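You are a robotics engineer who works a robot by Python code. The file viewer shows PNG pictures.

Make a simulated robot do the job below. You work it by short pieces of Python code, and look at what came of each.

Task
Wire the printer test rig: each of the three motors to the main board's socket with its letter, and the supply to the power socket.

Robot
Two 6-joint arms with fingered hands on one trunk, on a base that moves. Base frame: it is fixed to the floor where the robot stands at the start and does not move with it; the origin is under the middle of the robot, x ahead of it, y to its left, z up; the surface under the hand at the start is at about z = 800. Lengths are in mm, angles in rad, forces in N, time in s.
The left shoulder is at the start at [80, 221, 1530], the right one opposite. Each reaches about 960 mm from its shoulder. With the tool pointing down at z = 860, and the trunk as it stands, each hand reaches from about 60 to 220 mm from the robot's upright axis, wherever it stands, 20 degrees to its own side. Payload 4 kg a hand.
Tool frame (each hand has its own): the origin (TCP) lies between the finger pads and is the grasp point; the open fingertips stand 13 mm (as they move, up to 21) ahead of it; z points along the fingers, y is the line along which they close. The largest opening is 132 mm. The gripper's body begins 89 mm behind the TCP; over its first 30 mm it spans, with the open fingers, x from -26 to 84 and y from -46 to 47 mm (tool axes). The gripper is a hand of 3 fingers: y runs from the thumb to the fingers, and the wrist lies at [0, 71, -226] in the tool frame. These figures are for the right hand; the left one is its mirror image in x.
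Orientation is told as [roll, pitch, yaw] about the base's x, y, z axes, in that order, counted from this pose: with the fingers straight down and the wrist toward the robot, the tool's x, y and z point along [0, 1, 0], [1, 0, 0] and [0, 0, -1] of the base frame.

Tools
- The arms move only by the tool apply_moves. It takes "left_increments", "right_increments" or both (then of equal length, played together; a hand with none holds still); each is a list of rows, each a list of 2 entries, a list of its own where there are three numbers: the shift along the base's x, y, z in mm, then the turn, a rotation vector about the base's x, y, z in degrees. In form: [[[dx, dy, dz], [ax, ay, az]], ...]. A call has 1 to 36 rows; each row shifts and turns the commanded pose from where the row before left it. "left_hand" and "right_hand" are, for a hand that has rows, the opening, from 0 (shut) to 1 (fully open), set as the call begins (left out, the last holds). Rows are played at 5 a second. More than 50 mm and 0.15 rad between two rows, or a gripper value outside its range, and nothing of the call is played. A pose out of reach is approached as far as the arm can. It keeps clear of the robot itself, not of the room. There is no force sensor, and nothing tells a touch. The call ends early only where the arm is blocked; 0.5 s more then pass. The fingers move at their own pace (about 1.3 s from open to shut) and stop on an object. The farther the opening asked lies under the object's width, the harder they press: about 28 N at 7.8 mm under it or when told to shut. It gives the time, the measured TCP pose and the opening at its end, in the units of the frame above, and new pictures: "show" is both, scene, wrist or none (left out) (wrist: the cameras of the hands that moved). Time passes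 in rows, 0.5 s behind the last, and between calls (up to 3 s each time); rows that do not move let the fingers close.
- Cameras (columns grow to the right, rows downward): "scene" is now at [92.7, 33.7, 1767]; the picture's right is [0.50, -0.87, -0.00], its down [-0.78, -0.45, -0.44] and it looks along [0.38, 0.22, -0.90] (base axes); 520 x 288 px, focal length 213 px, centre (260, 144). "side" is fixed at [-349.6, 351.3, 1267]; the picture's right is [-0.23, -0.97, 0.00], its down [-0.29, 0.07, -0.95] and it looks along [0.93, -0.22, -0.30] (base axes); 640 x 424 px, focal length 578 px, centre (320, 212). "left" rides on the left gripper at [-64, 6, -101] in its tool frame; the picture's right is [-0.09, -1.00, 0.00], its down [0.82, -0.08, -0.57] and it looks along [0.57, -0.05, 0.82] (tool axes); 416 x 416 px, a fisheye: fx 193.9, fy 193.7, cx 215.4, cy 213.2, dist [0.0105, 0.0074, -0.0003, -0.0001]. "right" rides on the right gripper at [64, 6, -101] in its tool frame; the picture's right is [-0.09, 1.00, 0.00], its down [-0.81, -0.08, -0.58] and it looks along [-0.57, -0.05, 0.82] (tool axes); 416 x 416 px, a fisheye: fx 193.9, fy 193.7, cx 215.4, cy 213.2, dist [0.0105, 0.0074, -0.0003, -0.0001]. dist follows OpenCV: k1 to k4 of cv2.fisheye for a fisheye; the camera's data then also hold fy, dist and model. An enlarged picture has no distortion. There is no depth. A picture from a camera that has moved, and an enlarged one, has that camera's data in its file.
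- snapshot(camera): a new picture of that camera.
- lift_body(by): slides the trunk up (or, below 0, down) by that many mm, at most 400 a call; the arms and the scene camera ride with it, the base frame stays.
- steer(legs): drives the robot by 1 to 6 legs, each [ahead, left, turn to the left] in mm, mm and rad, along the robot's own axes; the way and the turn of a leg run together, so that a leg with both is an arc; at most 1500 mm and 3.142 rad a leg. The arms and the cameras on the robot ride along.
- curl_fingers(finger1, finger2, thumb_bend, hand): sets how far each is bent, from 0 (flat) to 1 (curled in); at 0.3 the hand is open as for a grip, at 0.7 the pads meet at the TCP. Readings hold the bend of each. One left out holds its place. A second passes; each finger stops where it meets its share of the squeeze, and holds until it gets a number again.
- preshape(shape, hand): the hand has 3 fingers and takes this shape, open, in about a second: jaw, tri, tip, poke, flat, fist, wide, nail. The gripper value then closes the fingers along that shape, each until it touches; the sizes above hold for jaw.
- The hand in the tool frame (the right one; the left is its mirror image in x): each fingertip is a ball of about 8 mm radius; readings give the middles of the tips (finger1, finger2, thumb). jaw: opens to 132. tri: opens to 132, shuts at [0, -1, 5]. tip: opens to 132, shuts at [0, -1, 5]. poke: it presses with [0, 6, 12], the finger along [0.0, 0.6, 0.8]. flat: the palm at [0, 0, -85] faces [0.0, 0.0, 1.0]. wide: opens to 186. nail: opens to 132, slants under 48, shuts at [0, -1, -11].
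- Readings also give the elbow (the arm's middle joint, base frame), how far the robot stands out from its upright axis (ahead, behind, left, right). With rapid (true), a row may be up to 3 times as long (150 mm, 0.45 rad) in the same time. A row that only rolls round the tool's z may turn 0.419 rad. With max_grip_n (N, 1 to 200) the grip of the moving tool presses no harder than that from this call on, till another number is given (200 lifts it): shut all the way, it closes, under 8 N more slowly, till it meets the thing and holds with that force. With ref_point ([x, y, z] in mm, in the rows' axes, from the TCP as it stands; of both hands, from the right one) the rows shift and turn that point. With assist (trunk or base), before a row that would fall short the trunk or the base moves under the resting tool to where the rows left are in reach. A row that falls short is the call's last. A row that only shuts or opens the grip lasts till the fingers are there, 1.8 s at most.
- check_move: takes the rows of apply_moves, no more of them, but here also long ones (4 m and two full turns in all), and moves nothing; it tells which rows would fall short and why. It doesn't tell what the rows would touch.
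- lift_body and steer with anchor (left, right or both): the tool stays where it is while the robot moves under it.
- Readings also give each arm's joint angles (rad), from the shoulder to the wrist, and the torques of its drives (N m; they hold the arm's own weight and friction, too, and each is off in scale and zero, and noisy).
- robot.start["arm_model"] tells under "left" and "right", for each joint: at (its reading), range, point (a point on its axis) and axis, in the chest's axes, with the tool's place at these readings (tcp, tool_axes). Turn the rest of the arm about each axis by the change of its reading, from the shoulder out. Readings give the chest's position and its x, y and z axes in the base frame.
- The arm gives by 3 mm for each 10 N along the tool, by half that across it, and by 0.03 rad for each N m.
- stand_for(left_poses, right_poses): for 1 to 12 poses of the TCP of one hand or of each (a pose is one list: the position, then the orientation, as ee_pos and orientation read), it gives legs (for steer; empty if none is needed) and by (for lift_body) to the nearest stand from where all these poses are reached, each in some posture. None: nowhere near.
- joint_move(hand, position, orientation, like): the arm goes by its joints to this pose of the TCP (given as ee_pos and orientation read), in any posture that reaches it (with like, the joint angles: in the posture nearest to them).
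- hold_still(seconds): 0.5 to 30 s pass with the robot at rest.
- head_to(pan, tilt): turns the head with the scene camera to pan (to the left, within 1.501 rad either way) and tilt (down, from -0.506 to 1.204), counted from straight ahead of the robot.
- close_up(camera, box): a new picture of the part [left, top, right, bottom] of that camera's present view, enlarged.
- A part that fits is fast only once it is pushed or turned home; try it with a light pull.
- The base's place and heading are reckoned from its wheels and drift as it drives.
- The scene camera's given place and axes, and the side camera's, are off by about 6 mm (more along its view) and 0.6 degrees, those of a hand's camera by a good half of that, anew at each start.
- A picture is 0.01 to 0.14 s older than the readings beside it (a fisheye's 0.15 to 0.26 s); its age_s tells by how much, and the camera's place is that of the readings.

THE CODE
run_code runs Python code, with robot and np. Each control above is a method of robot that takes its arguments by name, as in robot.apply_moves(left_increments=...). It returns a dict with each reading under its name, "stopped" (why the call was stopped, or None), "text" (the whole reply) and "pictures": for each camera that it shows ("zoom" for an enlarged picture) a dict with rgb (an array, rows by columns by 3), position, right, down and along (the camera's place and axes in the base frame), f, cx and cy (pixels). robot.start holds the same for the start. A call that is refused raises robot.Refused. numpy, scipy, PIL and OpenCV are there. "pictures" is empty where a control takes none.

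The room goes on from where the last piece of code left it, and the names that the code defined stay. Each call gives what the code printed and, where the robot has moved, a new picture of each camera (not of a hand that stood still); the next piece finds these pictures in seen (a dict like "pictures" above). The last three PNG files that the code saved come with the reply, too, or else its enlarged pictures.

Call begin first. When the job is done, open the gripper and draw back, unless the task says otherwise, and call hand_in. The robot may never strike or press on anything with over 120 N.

Request:
begin()

```text
The code runs in /workdir/runs/start0.
time_s: 0.0
left_ee_pos: [727.8, 221.2, 1000.2]
left_orientation: [0.001, -0.498, 0.001]
left_opening: 132.0
left_shape: jaw
left_bend: [0.3, 0.3, 0.3]
left_fingertips: [[-12.1, 73.5, 5.0], [11.5, 74.2, 4.9], [-0.1, -75.0, 4.0]]
left_joint angles: [0.0, 0.641, 0.0, 0.99, 0.0, -1.824, 0.0]
left_joint torques: [-0.56, 20.79, 0.52, 6.9, 0.2, 0.05, 0.23]
left_elbow: [332.7, 219.8, 1251.8]
right_ee_pos: [605.6, 20.4, 985.8]
right_orientation: [-0.001, 0.003, 0.001]
right_opening: 131.8
right_shape: jaw
right_bend: [0.3, 0.3, 0.3]
right_fingertips: [[11.4, 74.2, 4.9], [-12.1, 73.9, 4.8], [-0.5, -74.8, 3.5]]
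right_joint angles: [-0.386, 0.866, 0.0, 0.515, 0.272, -2.023, 0.424]
right_joint torques: [1.17, 21.66, 0.75, 7.58, -0.01, -0.25, 0.32]
right_elbow: [367.6, -103.3, 1317.6]
trunk travel left (down, up): [-783.0, 57.0]
robot x, y, heading: [0.5, 1.2, 0.001]
stands out: [807.0, 290.0, 294.0, 313.0]
chest position: [5.3, 0.0, 1530.0]
chest axes: [[1.0, 0.0, -0.0037], [0.0, 1.0, -0.0007], [0.0037, 0.0007, 1.0]]
head pan, tilt: [0.524, 1.112]
at 0 s; pictures: scene, right, left, side
```

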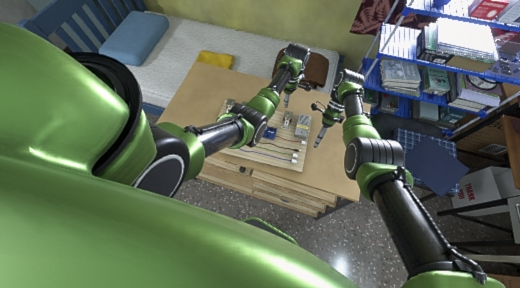

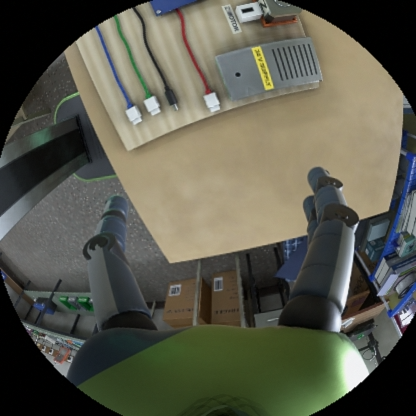

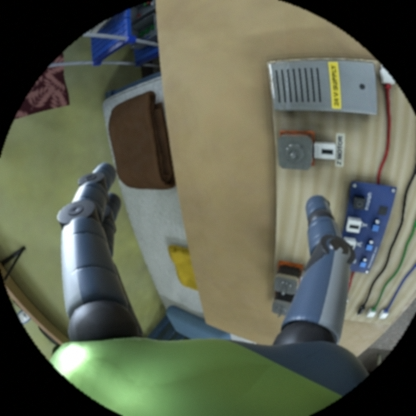

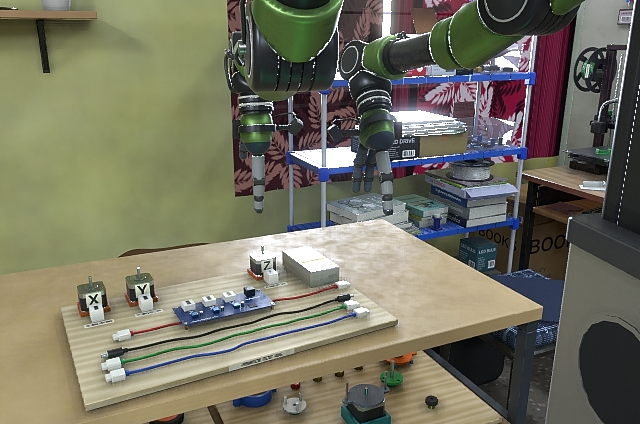

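```python
import os, json
print(robot.start.keys())
print(robot.start['arm_model'])
for k,v in robot.start['pictures'].items():
    print(k,{a:(b if a!='rgb' else b.shape) for a,b in v.items()})
from PIL import Image
def save(p,name):
    Image.fromarray(p['rgb']).save(name)
r=robot.close_up(camera='side',box=[50,230,250,400]); save(r['pictures']['zoom'],'a.png');print(r['pictures']['zoom']['rgb'].shape)
r=robot.close_up(camera='side',box=[210,220,410,390]); save(r['pictures']['zoom'],'b.png')
r=robot.close_up(camera='scene',box=[200,80,340,190]); save(r['pictures']['zoom'],'c.png')
```

```text
dict_keys(['stopped', 'text', 'time_s', 'left_ee_pos', 'left_orientation', 'left_opening', 'left_shape', 'left_bend', 'left_fingertips', 'left_joint angles', 'left_joint torques', 'left_elbow', 'right_ee_pos', 'right_orientation', 'right_opening', 'right_shape', 'right_bend', 'right_fingertips', 'right_joint angles', 'right_joint torques', 'right_elbow', 'trunk travel left (down, up)', 'robot x, y, heading', 'stands out', 'chest position', 'chest axes', 'head pan, tilt', 'pictures', 'arm_model'])
{'left': {'at': [0.00017, 0.63966, 0.0, 0.98943, 0.00017, -1.82457, 0.00087], 'range': [[-1.8675, 1.8675], [-1.15192, 2.16421], [0.0, 0.0], [0.03491, 2.56563], [-2.86234, 2.86234], [-2.00713, 2.00713], [-3.00197, 3.00197]], 'point': [[74.0, 219.7, 104.2], [74.4, 219.7, 0.6], [141.8, 219.8, -89.4], [329.7, 220.0, -276.7], [441.3, 220.0, -307.8], [673.4, 220.0, -293.4], [660.0, 220.1, -362.1]], 'axis': [[-0.0037, -0.0007, 1.0], [0.0001, -1.0, -0.0007], [0.0, 0.0, 0.0], [0.0001, -1.0, -0.0007], [-0.9981, -0.0001, -0.062], [0.0001, -1.0, -0.0006], [0.1906, -0.0006, 0.9817]], 'slides': [False, False, False, False, False, False, False], 'tcp': [721.0, 220.2, -524.9], 'tool_axes': [[-0.0009, 1.0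, 0.0007], [0.8745, 0.0004, 0.485], [0.485, 0.0011, -0.8745]]}, 'right': {'at': [-0.38659, 0.86533, 0.0, 0.51452, 0.27175, -2.02353, 0.42412], 'range': [[-1.8675, 1.8675], [-1.15192, 2.16421], [0.0, 0.0], [0.03491, 2.56563], [-2.86234, 2.86234], [-2.00713, 2.00713], [-3.00197, 3.00197]], 'point': [[74.0, -222.0, 103.9], [74.4, -221.9, 0.3], [154.0, -189.6, -72.4], [362.4, -104.9, -212.8], [455.4, -67.0, -270.5], [667.1, 19.1, -313.8], [622.4, 19.1, -367.6]], 'axis': [[0.0037, 0.0007, -1.0], [0.377, -0.9262, 0.0007], [0.0, 0.0, 0.0], [0.377, -0.9262, 0.0007], [0.9101, 0.3703, -0.1861], [0.317, -0.9112, -0.2631], [-0.6382, 0.0003, -0.7699]], 'slides': [False, False, False, False, False, False, False], 'tcp': [597.7, 19.2, -539.8], 'tool_axes': [[-0.0002, 1.0, 0.0006], [1.0, 0.0002, 0.006], [0.006, 0.0006, -1.0]]}}
scene {'position': array([  92.7,   33.7, 1767. ]), 'right': array([ 0.4994, -0.8664, -0.0012]), 'down': array([-0.7785, -0.4481, -0.4394]), 'along': array([ 0.3802,  0.2204, -0.8983]), 'f': 212.6, 'cx': 260.0, 'cy': 144.0, 'age_s': 0.046, 'rgb': (288, 520, 3)}
right {'position': array([ 609.2,   85.5, 1085.5]), 'right': array([ 0.9956, -0.0939, -0.0015]), 'down': array([-0.076 , -0.8145,  0.5751]), 'along': array([-0.0552, -0.5724, -0.818 ]), 'f': 193.9, 'cx': 215.4, 'cy': 213.2, 'fy': 193.7, 'dist': array([ 0.0105,  0.0074, -0.0003, -0.0001]), 'model': 'fisheye', 'age_s': 0.223, 'rgb': (416, 416, 3)}
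left {'position': array([ 683.8,  157.4, 1091.7]), 'right': array([-0.8754, -0.0943, -0.4742]), 'down': array([-0.3408,  0.816 ,  0.4669]), 'along': array([ 0.3429,  0.5703, -0.7464]), 'f': 193.9, 'cx': 215.4, 'cy': 213.2, 'fy': 193.7, 'dist': array([ 0.0105,  0.0074, -0.0003, -0.0001]), 'model': 'fisheye', 'age_s': 0.222, 'rgb': (416, 416, 3)}
side {'position': array([-349.6,  351.3, 1267. ]), 'right': array([-0.2327, -0.9725,  0.    ]), 'down': array([-0.291 ,  0.0696, -0.9542]), 'along': array([ 0.928 , -0.2221, -0.2992]), 'f': 578.5, 'cx': 320.0, 'cy': 212.0, 'age_s': 0.047, 'rgb': (424, 640, 3)}
(424, 640, 3)
at 0 s; pictures: a.png, b.png, c.png
```

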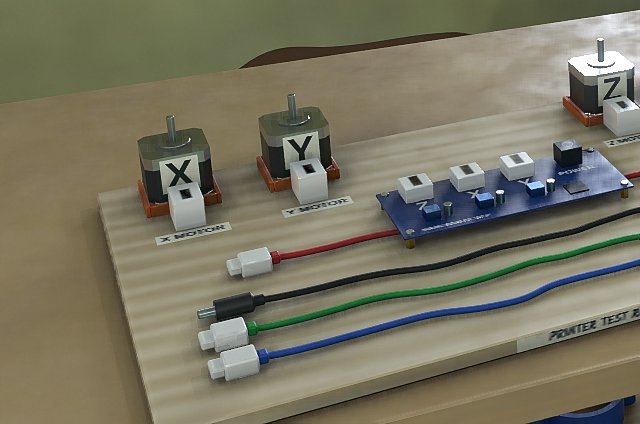

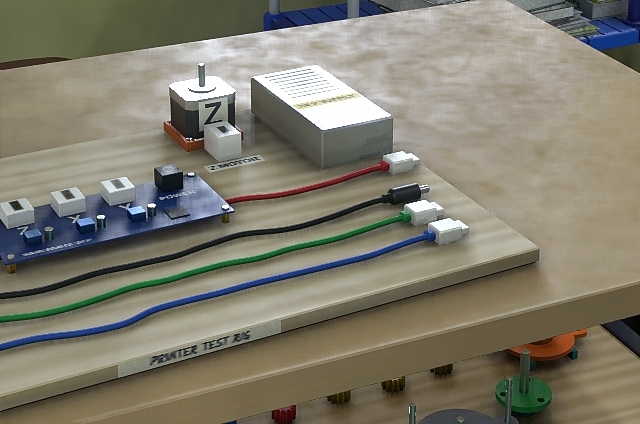

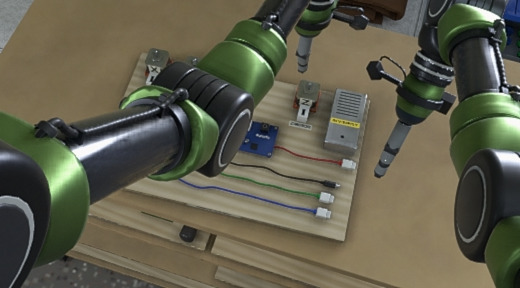

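```python
import cv2
from scipy.spatial.transform import Rotation as Rot
np.set_printoptions(precision=3,suppress=True,linewidth=150)
def ray(p,u,v):
    if p.get('model')=='fisheye':
        K=np.array([[p['f'],0,p['cx']],[0,p['fy'],p['cy']],[0,0,1]])
        x=(u-p['cx'])/p['f']; y=(v-p['cy'])/p['fy']
        td=np.hypot(x,y); th=td; k=p['dist']
        for _ in range(20):
            th=td/(1+k[0]*th**2+k[1]*th**4+k[2]*th**6+k[3]*th**8)
        s=np.sin(th)/max(td,1e-9)
        d=np.array([x*s,y*s,np.cos(th)])
    else:
        d=np.array([(u-p['cx'])/p['f'],(v-p['cy'])/p.get('fy',p['f']),1.])
    d=d[0]*np.array(p['right'])+d[1]*np.array(p['down'])+d[2]*np.array(p['along'])
    return d/np.linalg.norm(d)
def proj(p,X):
    d=np.array(X,float)-p['position']
    c=np.array([d@p['right'],d@p['down'],d@p['along']])
    if p.get('model')=='fisheye':
        r=np.hypot(c[0],c[1]); th=np.arctan2(r,c[2]); k=p['dist']
        td=th*(1+k[0]*th**2+k[1]*th**4+k[2]*th**6+k[3]*th**8)
        return np.array([p['cx']+p['f']*td*c[0]/max(r,1e-9),p['cy']+p['fy']*td*c[1]/max(r,1e-9)])
    return np.array([p['cx']+p['f']*c[0]/c[2],p['cy']+p.get('fy',p['f'])*c[1]/c[2]])
def onz(p,u,v,z):
    d=ray(p,u,v); return p['position']+d*(z-p['position'][2])/d[2]
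def tri(obs):
    A=np.zeros((3,3));b=np.zeros(3)
    for p,u,v in obs:
        d=ray(p,u,v);M=np.eye(3)-np.outer(d,d);A+=M;b+=M@p['position']
    X=np.linalg.solve(A,b)
    res=[np.linalg.norm(np.cross(X-p['position'],ray(p,u,v))) for p,u,v in obs]
    return X,np.array(res)
R0=np.array([[0,1,0],[1,0,0],[0,0,-1.]]).T
def ori2R(o): return Rot.from_euler('xyz',o).as_matrix()@R0
def R2ori(R): return Rot.from_matrix(R@R0.T).as_euler('xyz')
print(ori2R(robot.start['left_orientation']))
r=robot.close_up(camera='left',box=[260,40,416,196]); save(r['pictures']['zoom'],'a.png'); zl1=r['pictures']['zoom'];print({a:(b if a!='rgb' else b.shape) for a,b in zl1.items()})
r=robot.close_up(camera='left',box=[280,170,416,326]); save(r['pictures']['zoom'],'b.png'); zl2=r['pictures']['zoom']
r=robot.close_up(camera='right',box=[100,20,240,160]); save(r['pictures']['zoom'],'c.png'); zr1=r['pictures']['zoom']
```

```text
[[-0.001  0.879  0.478]
 [ 1.     0.001  0.001]
 [ 0.001  0.478 -0.879]]
{'position': array([ 683.8,  157.4, 1091.7]), 'right': array([-0.875, -0.094, -0.474]), 'down': array([-0.341,  0.816,  0.467]), 'along': array([ 0.343,  0.57 , -0.746]), 'f': 202.5, 'cx': -18.4, 'cy': 434.1, 'age_s': 0.222, 'rgb': (416, 416, 3)}
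at 0 s; pictures: a.png, b.png, c.png
```

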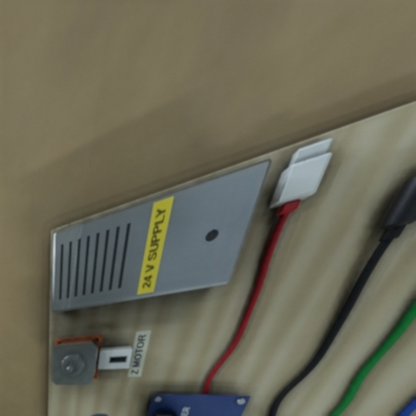

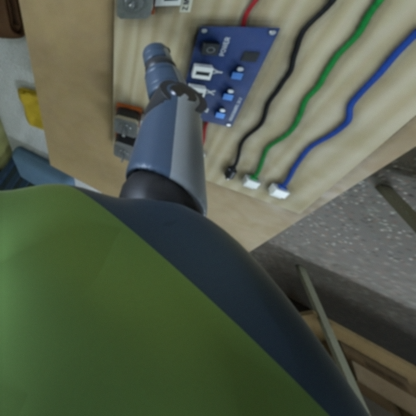

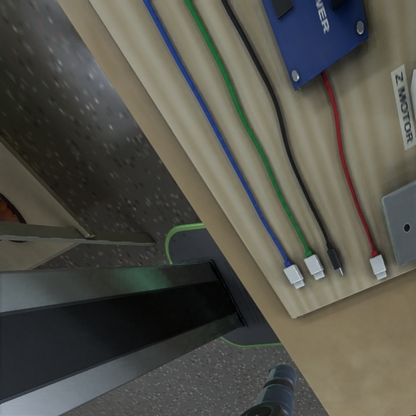

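```python
P=robot.start['pictures']
S=P['side'];RR=P['right'];LL=P['left'];SC=P['scene']
for n,(u,v) in dict(bl=(61,307),fl=(85,406),fr=(397,319),redL=(122,335),blkL=(115,353),grnL=(112,364),bluL=(115,376),redR=(343,285),blkR=(343,298),grnR=(351,305),bluR=(360,312),sockX=(96,307),sockY=(145,297),sockZ=(271,270),bZ=(187,303),bX=(208,299),bY=(228,293),bP=(249,289),tabc=(543,302),tabc2=(383,218)).items():
    print(n,onz(S,u,v,815),onz(S,u,v,835))
print(tri([(S,343,285),(RR,212,101)]))
print(tri([(S,360,312),(RR,135,115)]))
print(tri([(S,397,319),(RR,129,150)]))
print(tri([(S,543,302),(RR,170,263)]))
```

```text
bl [626.381 574.106 815.   ] [583.196 564.248 835.   ]
fl [325.593 494.59  815.   ] [295.717 488.25  835.   ]
fr [451.611  29.497 815.   ] [416.159  43.736 835.   ]
redL [501.835 464.327 815.   ] [464.161 459.326 835.   ]
blkL [448.995 469.86  815.   ] [413.659 464.614 835.   ]
grnL [419.09  471.181 815.   ] [385.077 465.877 835.   ]
bluL [386.637 464.16  815.   ] [354.06  459.166 835.   ]
redR [600.514  79.867 815.   ] [558.474  91.877 835.   ]
blkR [547.621  94.666 815.   ] [507.921 106.021 835.   ]
grnR [518.002  88.623 815.   ] [479.612 100.246 835.   ]
bluR [489.465  81.244 815.   ] [452.338  93.193 835.   ]
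sockX [612.423 515.772 815.   ] [569.855 508.494 835.   ]
sockY [633.434 435.974 815.   ] [589.937 432.227 835.   ]
sockZ [701.836 199.343 815.   ] [655.312 206.067 835.   ]
bZ [591.749 363.806 815.   ] [550.096 363.252 835.   ]
bX [599.208 327.457 815.   ] [557.225 328.512 835.   ]
bY [615.654 291.045 815.   ] [572.944 293.711 835.   ]
bP [623.772 252.163 815.   ] [580.702 256.549 835.   ]
tabc [ 451.134 -240.548  815.   ] [ 415.703 -214.36   835.   ]
tabc2 [ 965.967 -127.298  815.   ] [ 907.756 -106.121  835.   ]
(array([603.759,  77.535, 813.342]), array([1.351, 1.351]))
(array([494.138,  77.027, 812.514]), array([2.614, 2.614]))
(array([467.525,  22.861, 806.07 ]), array([0.242, 0.242]))
(array([ 470.545, -251.593,  800.425]), array([4.89, 4.89]))
at 0 s; pictures: none, as the robot has not moved
```

```python
AM=robot.start['arm_model']
last=robot.start
def fk(hand,q,chest=None,cax=None,pts=False):
    m=AM[hand]
    chest=np.array(last['chest position'] if chest is None else chest,float); C=np.array(last['chest axes'] if cax is None else cax).T
    R=np.eye(3);t=np.zeros(3);PP=[]
    for i in range(7):
        p=np.array(m['point'][i]);a=np.array(m['axis'][i])
        PP.append(chest+C@(R@p+t))
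        if np.linalg.norm(a)<.5: continue
        Ri=Rot.from_rotvec(a/np.linalg.norm(a)*(q[i]-m['at'][i])).as_matrix()
        t=R@(p-Ri@p)+t;R=R@Ri
    pos=chest+C@(R@np.array(m['tcp'])+t);Rt=C@R@np.array(m['tool_axes']).T
    return (pos,Rt,np.array(PP)) if pts else (pos,Rt)
for h in ['left','right']:
    print(fk(h,last[h+'_joint angles'],pts=True),last[h+'_ee_pos'])
for sh in ['tri','nail','tip']:
    r=robot.preshape(shape=sh,hand='right')
    print(sh,r['right_fingertips'],r['right_opening'],r['right_bend'])
    for o in [0.3,0.12]:
        r=robot.apply_moves(right_increments=[[[0,0,0],[0,0,0]]],right_hand=o)
        print('  ',o,r['right_fingertips'],r['right_opening'],r['right_bend'],r['time_s'])
    z=robot.close_up(camera='side',box=[320,120,440,230]);save(z['pictures']['zoom'],sh+'.png')
last=r
print(r['text'])
```

```text
(array([ 725.339,  219.684, 1003.392]), array([[ 0.   ,  0.875,  0.484],
       [ 1.   , -0.   ,  0.   ],
       [ 0.   ,  0.484, -0.875]]), array([[  79.686,  219.773, 1633.772],
       [  79.702,  219.7  , 1530.171],
       [ 146.89 ,  219.726, 1440.011],
       [ 334.349,  219.763, 1252.267],
       [ 445.894,  219.722, 1220.967],
       [ 678.021,  219.693, 1234.952],
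       [ 664.537,  219.759, 1166.268]])) [727.8, 221.2, 1000.2]
(array([601.715,  18.824, 988.459]), array([[ 0.   ,  1.   ,  0.004],
       [ 1.   , -0.   ,  0.001],
       [ 0.001,  0.004, -1.   ]]), array([[  79.684, -221.927, 1633.782],
       [  79.701, -221.9  , 1530.18 ],
       [ 159.096, -189.679, 1457.22 ],
       [ 367.114, -105.164, 1316.14 ],
       [ 459.985,  -67.334, 1258.185],
       [ 671.623,   18.629, 1214.304],
       [ 626.802,   18.671, 1160.604]])) [605.6, 20.4, 985.8]
tri [[11.4, 74.2, 4.9], [-12.1, 73.9, 4.8], [-0.5, -74.8, 3.5]] 131.8 [0.3, 0.3, 0.3]
   0.3 [[12.4, 27.6, 4.7], [-12.0, 28.1, 5.2], [0.6, -28.0, 3.9]] 39.0 [0.58, 0.58, 0.59] 3.4
   0.12 [[11.8, 17.2, 5.0], [-11.9, 15.8, 5.2], [-0.5, -17.8, 3.6]] 16.1 [0.65, 0.65, 0.65] 5.2
nail [[12.0, 73.2, 5.9], [-13.0, 73.4, 5.6], [-0.7, -74.4, 5.6]] 131.3 [0.31, 0.31, 0.3]
   0.3 [[12.0, 27.5, -10.7], [-12.2, 27.7, -10.5], [0.0, -29.2, -11.9]] 40.0 [0.62, 0.62, 0.48] 8.4
   0.12 [[11.7, 15.8, -10.7], [-11.5, 16.0, -11.6], [0.9, -17.9, -11.9]] 16.1 [0.71, 0.71, 0.5] 10.0
tip [[11.3, 69.4, 6.1], [-12.0, 69.3, 6.0], [-0.2, -71.6, 5.0]] 129.4 [0.33, 0.33, 0.3]
   0.3 [[12.4, 27.7, 5.8], [-11.4, 27.8, 4.9], [0.2, -27.7, 4.4]] 38.9 [0.58, 0.58, 0.58] 13.5
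   0.12 [[12.6, 14.4, 4.6], [-12.4, 14.4, 5.5], [0.2, -16.3, 4.0]] 15.1 [0.66, 0.66, 0.65] 15.0
time_s: 15.0
left_ee_pos: [727.5, 221.0, 1000.0]
left_orientation: [-0.002, -0.498, 0.001]
left_opening: 132.0
left_shape: jaw
left_bend: [0.3, 0.3, 0.3]
left_fingertips: [[-12.1, 73.5, 5.0], [11.5, 74.2, 4.9], [-0.1, -75.0, 4.0]]
left_joint angles: [0.0, 0.639, 0.0, 0.99, 0.0, -1.826, 0.002]
left_joint torques: [-1.17, 20.69, 0.8, 6.36, 0.35, -0.05, 0.27]
left_elbow: [332.7, 219.8, 1251.8]
right_ee_pos: [605.5, 20.2, 986.2]
right_orientation: [-0.003, 0.005, 0.001]
right_opening: 15.1
right_shape: tip
right_bend: [0.66, 0.66, 0.65]
right_fingertips: [[12.6, 14.4, 4.6], [-12.4, 14.4, 5.5], [0.2, -16.3, 4.0]]
right_joint angles: [-0.386, 0.866, 0.0, 0.515, 0.272, -2.026, 0.424]
right_joint torques: [1.28, 21.46, 1.02, 7.64, 0.01, -0.3, 0.35]
right_elbow: [367.6, -103.3, 1317.6]
right joints allow a turn about the tool's z of: [2.618, -3.316]
trunk travel left (down, up): [-783.0, 57.0]
robot x, y, heading: [0.5, 1.2, 0.001]
stands out: [807.0, 290.0, 294.0, 313.0]
chest position: [5.3, 0.0, 1530.0]
chest axes: [[1.0, 0.0, -0.0037], [0.0, 1.0, -0.0007], [0.0037, 0.0007, 1.0]]
head pan, tilt: [0.524, 1.112]
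at 15 s; pictures: scene, right, side, tri.png, nail.png, tip.png
```

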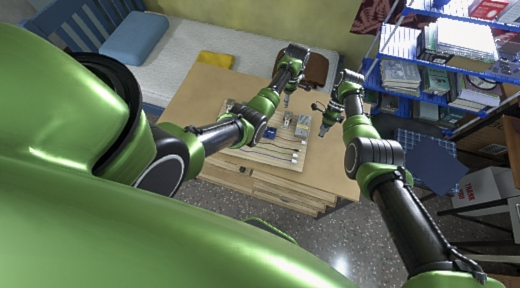

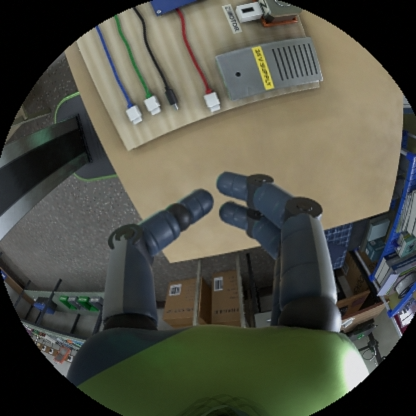

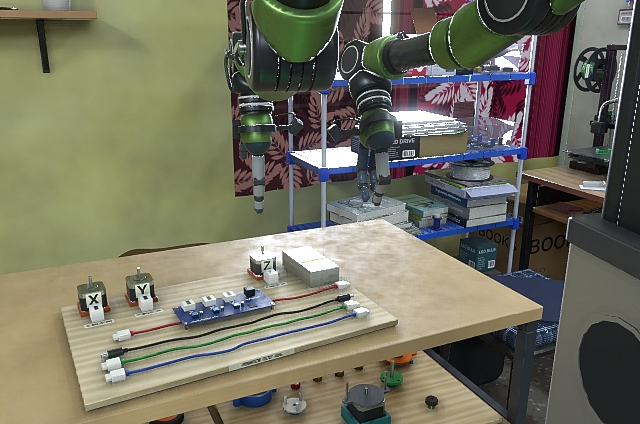

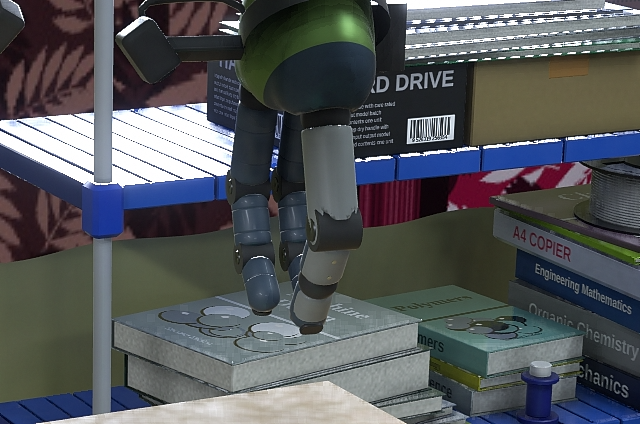

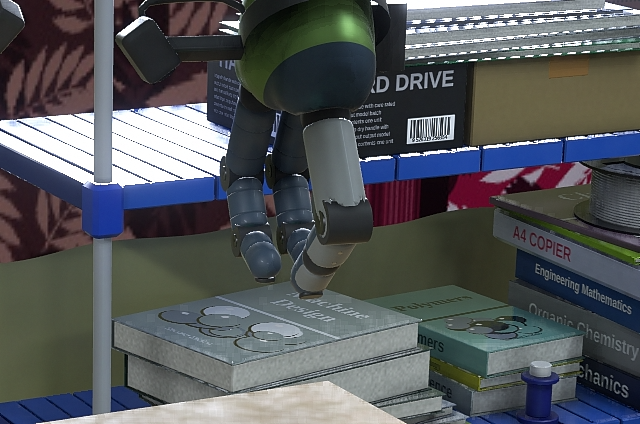

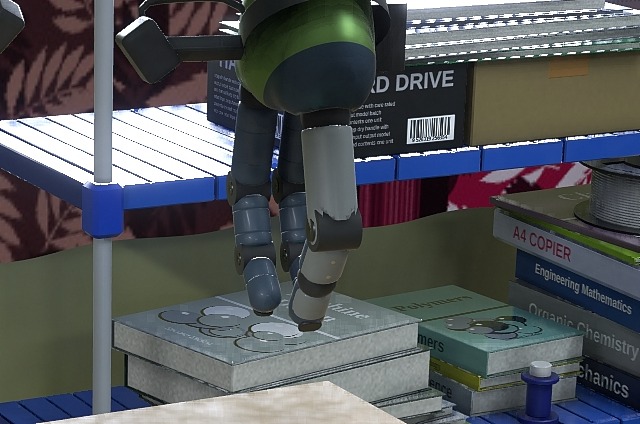

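```python
from scipy.optimize import least_squares
def upd(r):
    global last
    last=r
    if r.get('stopped'): print('STOPPED:',r['stopped'])
    return r
def pose(h):
    return np.array(last[h+'_ee_pos'],float),ori2R(last[h+'_orientation'])
def rows_between(p0,Ra,p1,Rb,step=35,astep=0.11):
    dp=np.array(p1,float)-p0; rv=Rot.from_matrix(Rb@Ra.T).as_rotvec()
    n=int(max(1,np.ceil(np.linalg.norm(dp)/step),np.ceil(np.linalg.norm(rv)/astep)))
    return [[(dp/n).tolist(),np.degrees(rv/n).tolist()] for _ in range(n)]
def play(h,rows,**kw):
    for i in range(0,len(rows),36):
        r=upd(robot.apply_moves(**{h+'_increments':rows[i:i+36]},**kw))
        if r.get('stopped'): break
    return r
def st(h):
    print(h,'pos',last[h+'_ee_pos'],'ori',last[h+'_orientation'],'open',last[h+'_opening'],'q',last[h+'_joint angles'],'t',last['time_s'])
def goto(h,p=None,R=None,step=35,astep=0.11,grip=None,check=True,quiet=False,**kw):
    p0,Ra=pose(h)
    if p is None:p=p0
    if R is None:R=Ra
    rows=rows_between(p0,Ra,p,R,step,astep)
    if grip is not None: kw[h+'_hand']=grip
    r=play(h,rows,**kw)
    p1,Rb=pose(h)
    e=np.linalg.norm(p1-p);ea=np.degrees(np.linalg.norm(Rot.from_matrix(R@Rb.T).as_rotvec()))
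    if not quiet or e>3: st(h);print('   err',round(e,1),'mm',round(ea,1),'deg')
    return r
def Rax(a,deg): 
    a=np.array(a,float);return Rot.from_rotvec(a/np.linalg.norm(a)*np.radians(deg)).as_matrix()
def mkR(z,y):
    z=np.array(z,float);z/=np.linalg.norm(z);y=np.array(y,float);y=y-z*(y@z);y/=np.linalg.norm(y)
    return np.array([np.cross(y,z),y,z]).T
IDX=[0,1,3,4,5,6]
def ik(h,p,R,q0=None,chest=None,cax=None):
    rg=np.array(AM[h]['range'])[IDX]
    q0=np.array(last[h+'_joint angles'] if q0 is None else q0,float)
    def f(x):
        q=np.zeros(7);q[IDX]=x
        pp,RR=fk(h,q,chest,cax)
        return np.r_[pp-p,300*Rot.from_matrix(RR@R.T).as_rotvec()]
    s=least_squares(f,np.clip(q0[IDX],rg[:,0]+1e-3,rg[:,1]-1e-3),bounds=(rg[:,0],rg[:,1]),max_nfev=60)
    q=np.zeros(7);q[IDX]=s.x
    return q,np.linalg.norm(s.fun)
def cm(h,p,R):
    p0,Ra=pose(h)
    r=robot.check_move(**{h+'_increments':rows_between(p0,Ra,p,R,45,0.14)[:36]})
    return r['text']
U=np.array([np.sin(np.radians(15)),-np.cos(np.radians(15)),0]);W=np.array([np.cos(np.radians(15)),np.sin(np.radians(15)),0]);Z=np.array([0,0,1.])
Rv=mkR(-Z,W)
# camera looking straight down
Rl=Rax(W,-0)@Rv
Rl=Rv@Rax([0,1,0],25)
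print(Rl)
tgt=np.array([520,40,900.])
print(ik('right',tgt,Rl))
print(cm('right',tgt,Rl))
print(cm('left',np.array([600,480,1020.]),pose('left')[1]))
```

```text
[[-0.235  0.966 -0.109]
 [ 0.875  0.259  0.408]
 [ 0.423  0.    -0.906]]
(array([-0.339,  0.642,  0.   ,  0.594,  0.409, -1.933, -0.078]), np.float64(1.6681479714207267e-13))
right hand would fall short: row 1 (row 1: joint 5 at its end (1 is at the shoulder); short by 21.0 mm and 0.087 rad; another posture of the arm reaches the last pose; with assist the robot looks for a place from which the rows are in reach)
right fingertips at the last pose, as now bent (base frame): [[528.0, 56.0, 901.0], [534.0, 35.0, 891.0], [501.0, 37.0, 897.0]]
every row is in reach
left fingertips at the last pose, as now bent (base frame): [[667.0, 468.0, 1052.0], [667.0, 492.0, 1052.0], [536.0, 480.0, 981.0]]
at 15 s; pictures: scene, side
```

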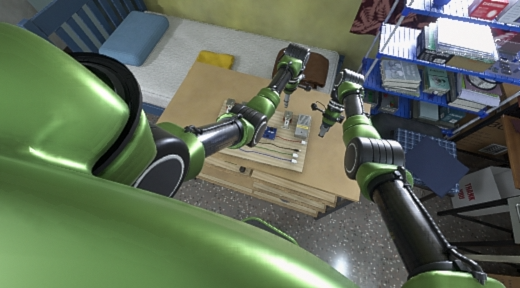

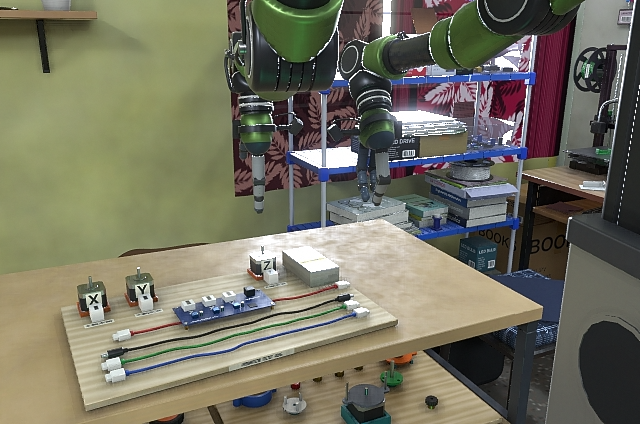

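```python
r=upd(robot.preshape(shape='jaw',hand='right'))
p,R=pose('right')
goto('right',p+[0,0,-30],Rax([0,1,0],-12)@R)
Rl=Rax(U,10)@Rv@Rax([0,1,0],25)
print(Rl)
goto('right',np.array([560,70,905.]),Rl)
RlL=Rax(U,25)@Rv@Rax([0,1,0],-25)
goto('left',np.array([600,470,1000.]),pose('left')[1])
print(cm('left',np.array([480,470,910.]),RlL))
```

```text
right pos [602.0, 19.0, 957.1] ori [0.004, -0.209, -0.002] open 132.1 q [-0.415, 0.628, 0.0, 0.894, 0.209, -1.963, 0.452] t 18.0
   err 3.8 mm 0.5 deg
[[-0.305  0.951  0.043]
 [ 0.856  0.255  0.449]
 [ 0.416  0.174 -0.893]]
right pos [562.1, 69.6, 904.1] ori [0.433, -0.171, 0.263] open 132.1 q [-0.37, 0.656, 0.0, 0.62, 0.394, -1.796, -0.099] t 19.9
   err 2.3 mm 0.3 deg
left pos [600.9, 470.5, 1001.2] ori [-0.002, -0.498, 0.001] open 132.0 q [0.483, 0.428, 0.0, 1.344, -0.098, -1.944, -0.511] t 23.0
   err 1.6 mm 0.0 deg
every row is in reach
left fingertips at the last pose, as now bent (base frame): [[547.0, 474.0, 941.0], [545.0, 496.0, 932.0], [415.0, 450.0, 874.0]]
at 23 s; pictures: scene, right, left, side
```

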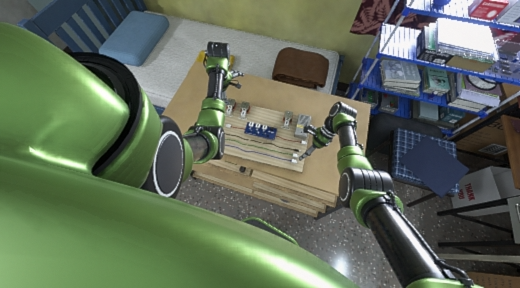

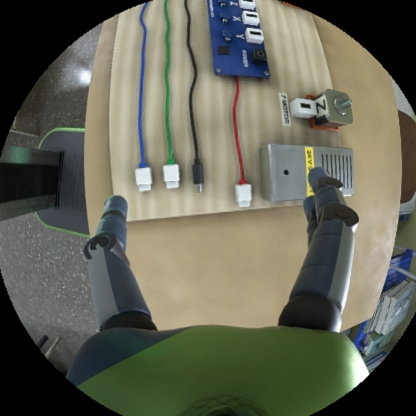

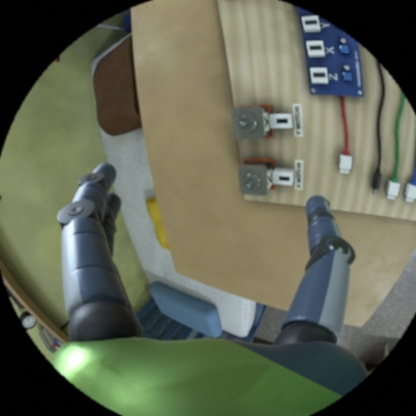

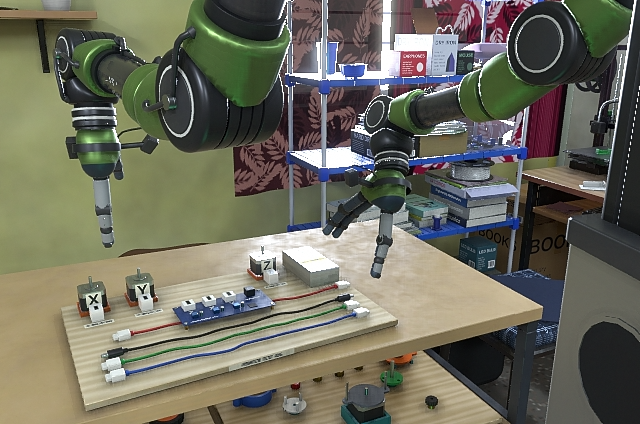

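```python
from PIL import ImageDraw
def snap(cam):
    return robot.snapshot(camera=cam)['pictures'][cam]
def zoom(cam,c,half):
    Wd,Hd={'scene':(520,288),'side':(640,424)}.get(cam,(416,416))
    hx=half;hy=half*Hd/Wd
    cx=min(max(c[0],hx),Wd-hx);cy=min(max(c[1],hy),Hd-hy)
    return robot.close_up(camera=cam,box=[int(round(cx-hx)),int(round(cy-hy)),int(round(cx+hx)),int(round(cy+hy))])['pictures']['zoom']
def show(ps,name,scale=2,marks=None,grid=True):
    if isinstance(ps,dict): ps=[ps]
    ims=[]
    for k,p in enumerate(ps):
        im=Image.fromarray(p['rgb']);im=im.resize((int(im.width*scale),int(im.height*scale)),Image.BICUBIC)
        d=ImageDraw.Draw(im)
        if grid:
            for x in range(0,p['rgb'].shape[1],50):
                d.line([(x*scale,0),(x*scale,6)],fill=(255,255,0));d.text((x*scale+2,6),str(x),fill=(255,255,0))
            for y in range(50,p['rgb'].shape[0],50):
                d.line([(0,y*scale),(6,y*scale)],fill=(255,255,0));d.text((8,y*scale-5),str(y),fill=(255,255,0))
        if marks is not None:
            for X in marks:
                u,v=(proj(p,X)+.5)*scale
                d.ellipse([u-2,v-2,u+2,v+2],outline=(255,0,255))
        ims.append(im)
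    out=Image.new('RGB',(sum(i.width for i in ims),max(i.height for i in ims)))
    x=0
    for i in ims: out.paste(i,(x,0));x+=i.width
    out.save(name)
zA=zoom('right',(170,177),40);zB=zoom('right',(262,185),40);zC=zoom('right',(318,108),40)
show(zA,'a.png');show(zB,'b.png');show(zC,'c.png')
for z in (zA,zB,zC):print(z['f'],z['cx'],z['cy'],z['position'])
```

```text
887.4 440.7 395.5 [ 543.1   84.4 1021.5]
893.6 -30.6 354.5 [ 543.1   84.4 1021.5]
502.6 -172.7 597.9 [ 543.1   84.4 1021.5]
at 23 s; pictures: a.png, b.png, c.png
```

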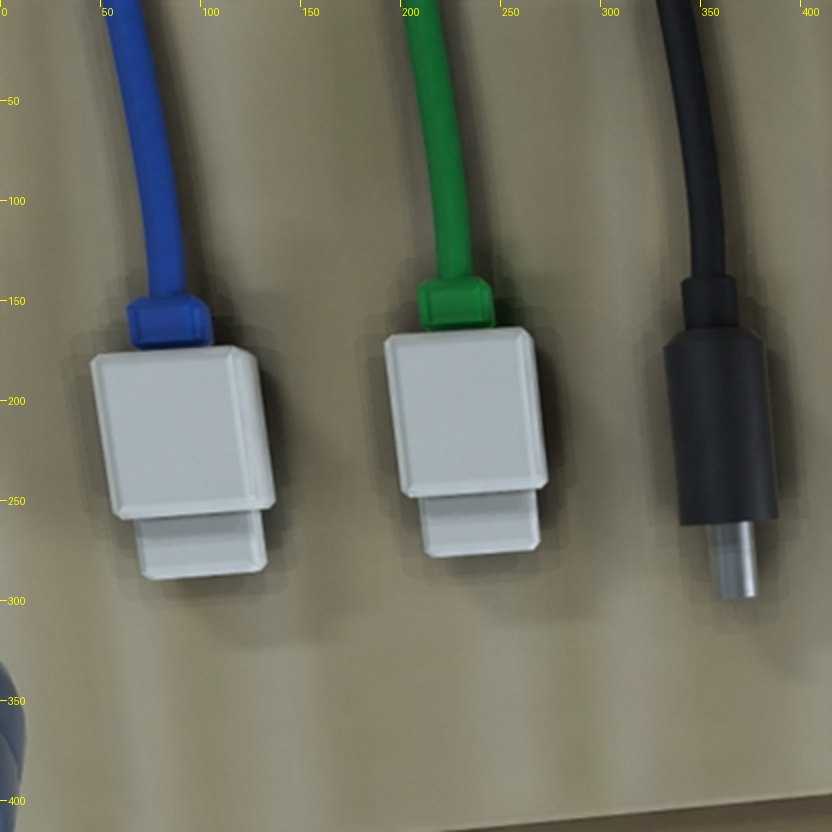

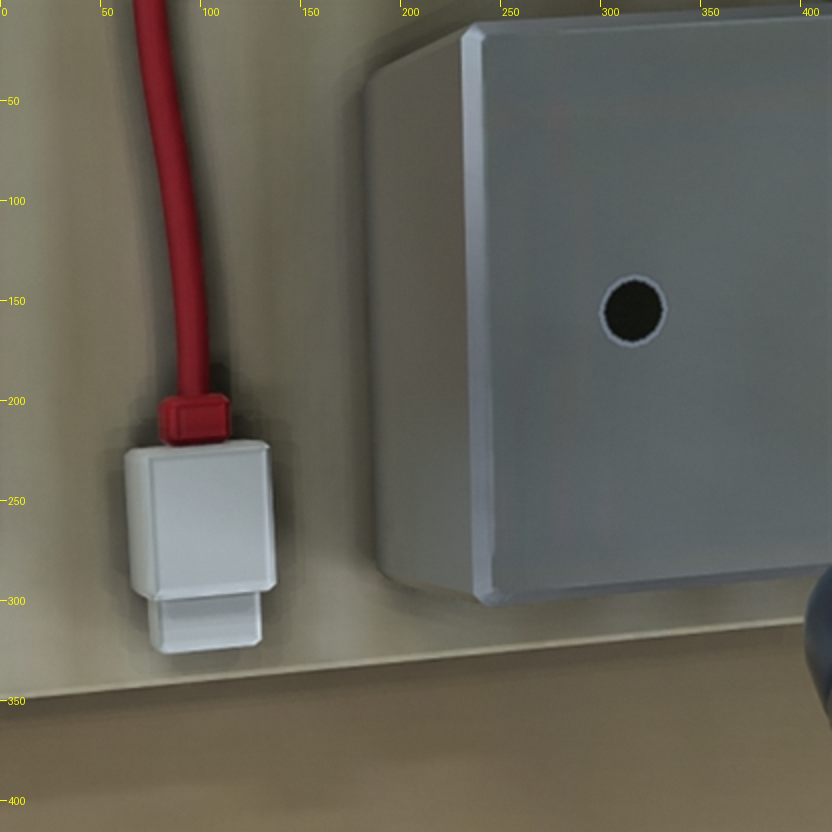

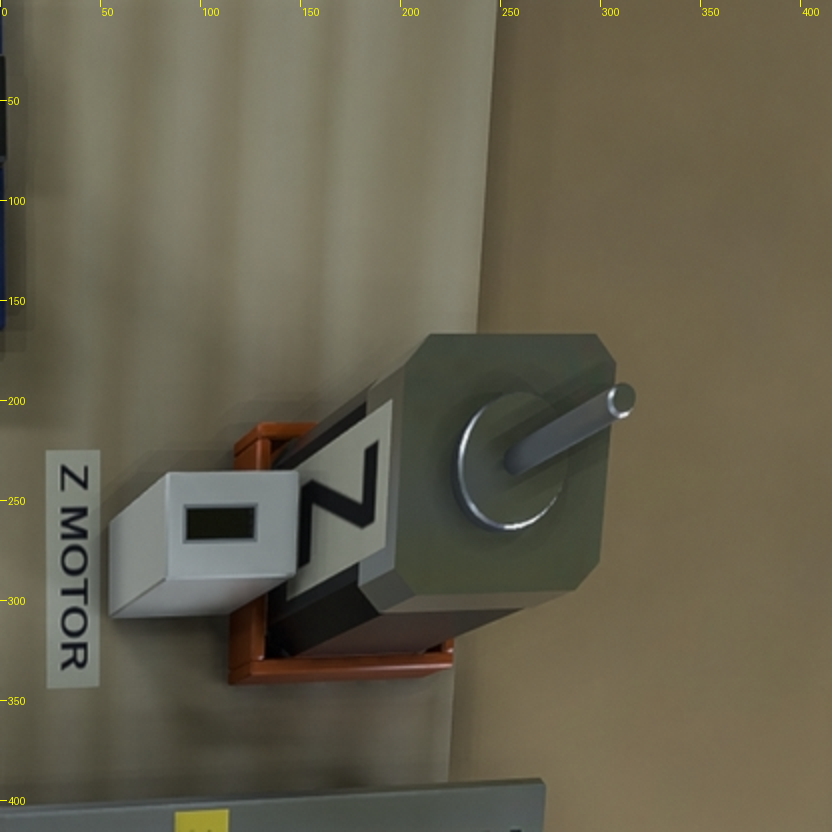

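```python
zD=zoom('left',(332,50),45);zE=zoom('left',(270,150),45)
s1=zoom('side',(125,355),53);s2=zoom('side',(225,305),53);s3=zoom('side',(120,300),53);s4=zoom('side',(320,285),60)
show([zD,zE],'a.png',1.6);show(s1,'b.png');show(s2,'c.png')
print('green body top',[onz(zA,u/2,v/2,823).round(1) for u,v in [(385,338),(525,328),(545,484),(403,497)]])
print('green nose',[onz(zA,u/2,v/2,820).round(1) for u,v in [(424,555),(540,547)]])
print('blk',[onz(zA,u/2,v/2,818).round(1) for u,v in [(666,348),(766,345),(681,524),(777,518),(715,598),(757,597)]])
```

```text
green body top [array([513.8,  96. , 823. ]), array([527.9,  99.7, 823. ]), array([532.4,  83.8, 823. ]), array([517.8,  79.8, 823. ])]
green nose [array([520.5,  73.9, 820. ]), array([532.7,  76.9, 820. ])]
blk [array([543. , 100.8, 818. ]), array([553.8, 103.2, 818. ]), array([547.6,  82.1, 818. ]), array([558.2,  84.6, 818. ]), array([552.7,  74.5, 818. ]), array([557.4,  75.4, 818. ])]
at 23 s; pictures: a.png, b.png, c.png
```

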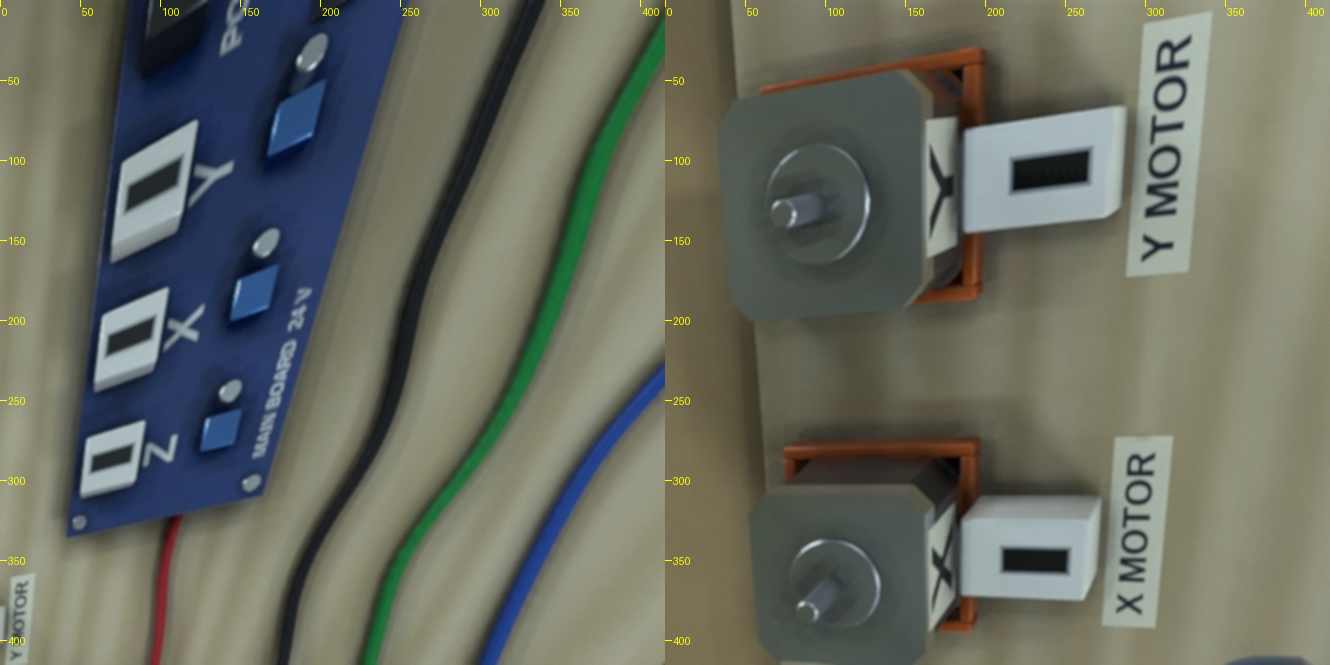

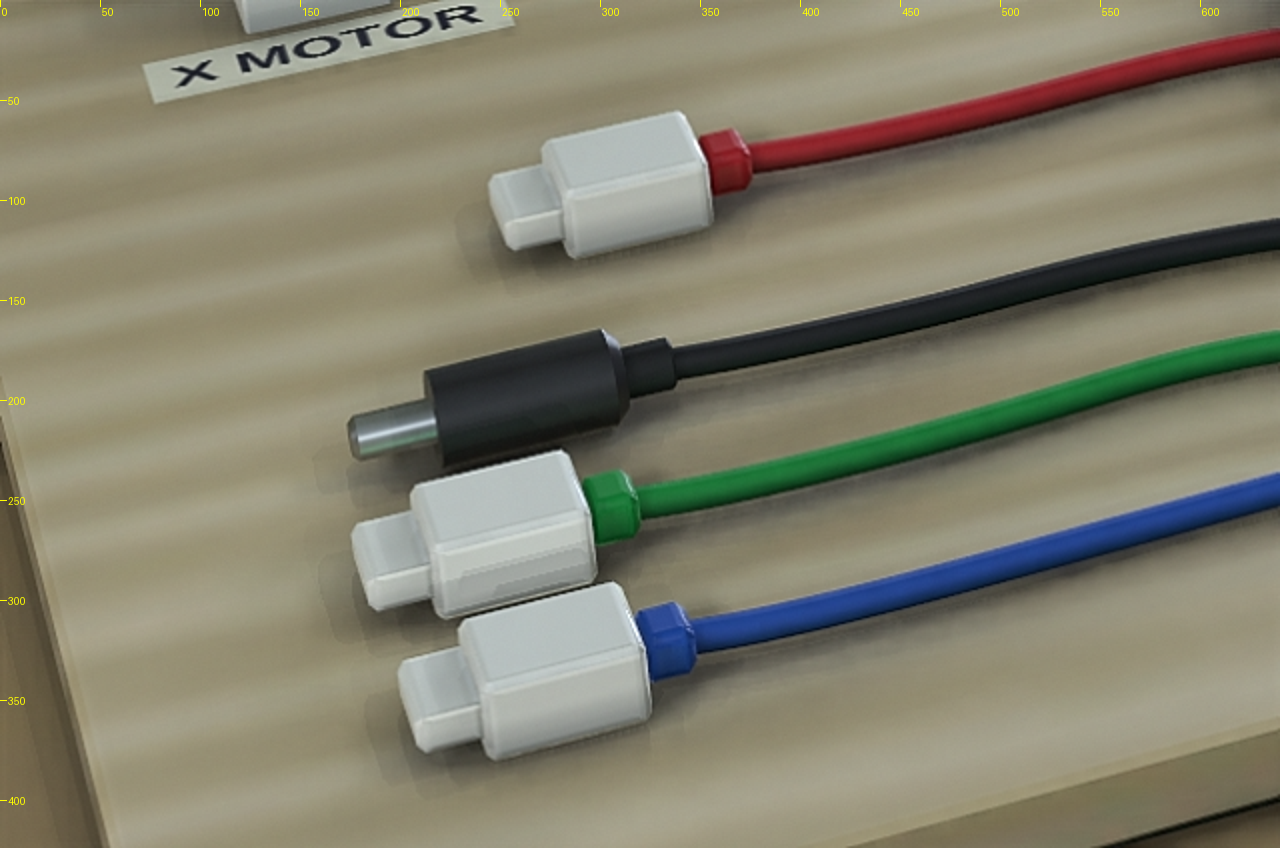

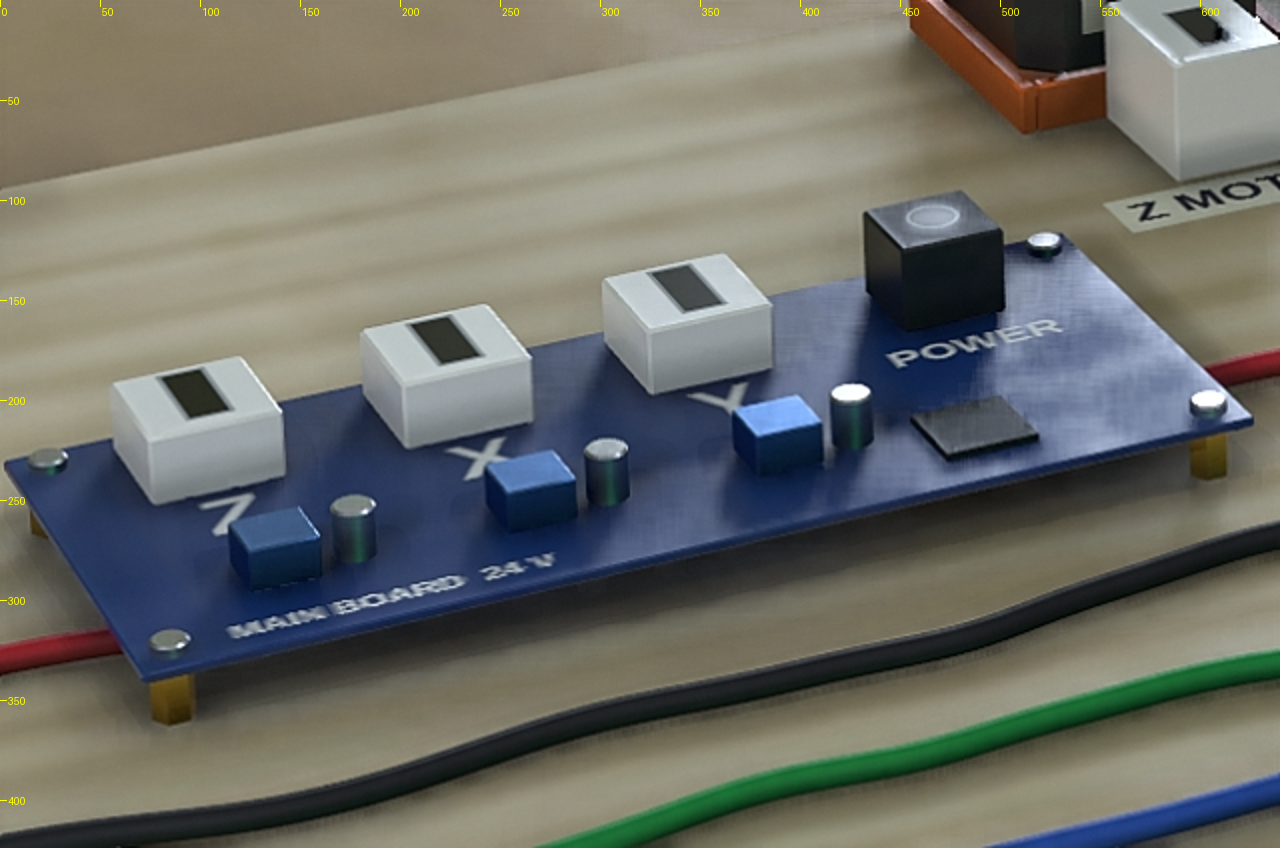

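```python
p,R=pose('right')
goto('right',p+[0,0,60])
ims=[]
for f1,f2,t in [(0.0,0.6,0.6),(0.15,0.62,0.62),(0.8,0.5,0.5),(0.9,0.5,0.5),(1.0,0.5,0.5),(1.0,0.65,0.65)]:
    r=upd(robot.curl_fingers(finger1=f1,finger2=f2,thumb_bend=t,hand='right'))
    print((f1,f2,t),r['right_fingertips'],r['right_bend'],r['right_opening'])
    ims.append(snap('right'))
show(ims[:3],'a.png',1.2,grid=False);show(ims[3:],'b.png',1.2,grid=False)
show(zoom('side',(370,170),70),'c.png',1.5)
```

```text
right pos [562.5, 71.8, 965.4] ori [0.433, -0.175, 0.262] open 132.1 q [-0.37, 0.571, 0.0, 0.953, 0.428, -2.018, 0.003] t 24.2
   err 2.0 mm 0.2 deg
(0.0, 0.6, 0.6) [[11.6, 104.4, -13.0], [-11.8, 25.3, 5.9], [0.0, -25.6, 3.1]] [0.0, 0.59, 0.6] 116.2
(0.15, 0.62, 0.62) [[10.8, 90.0, -3.0], [-12.0, 21.1, 6.2], [0.5, -23.0, 4.5]] [0.14, 0.62, 0.61] 98.4
(0.8, 0.5, 0.5) [[11.3, 13.2, 8.7], [-11.5, 40.2, 6.5], [0.3, -42.3, 4.1]] [0.66, 0.5, 0.5] 41.4
(0.9, 0.5, 0.5) [[11.7, -17.9, -22.6], [-11.5, 40.2, 6.5], [0.3, -42.3, 4.1]] [0.88, 0.5, 0.5] 22.7
(1.0, 0.5, 0.5) [[11.6, -21.9, -44.0], [-11.5, 40.2, 6.5], [0.3, -42.3, 4.1]] [1.0, 0.5, 0.5] 38.9
(1.0, 0.65, 0.65) [[11.6, -21.9, -44.0], [-12.2, 17.3, 6.2], [0.0, -17.9, 4.5]] [1.0, 0.64, 0.65] 35.2
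at 32 s; pictures: scene, right, side, a.png, b.png, c.png
```

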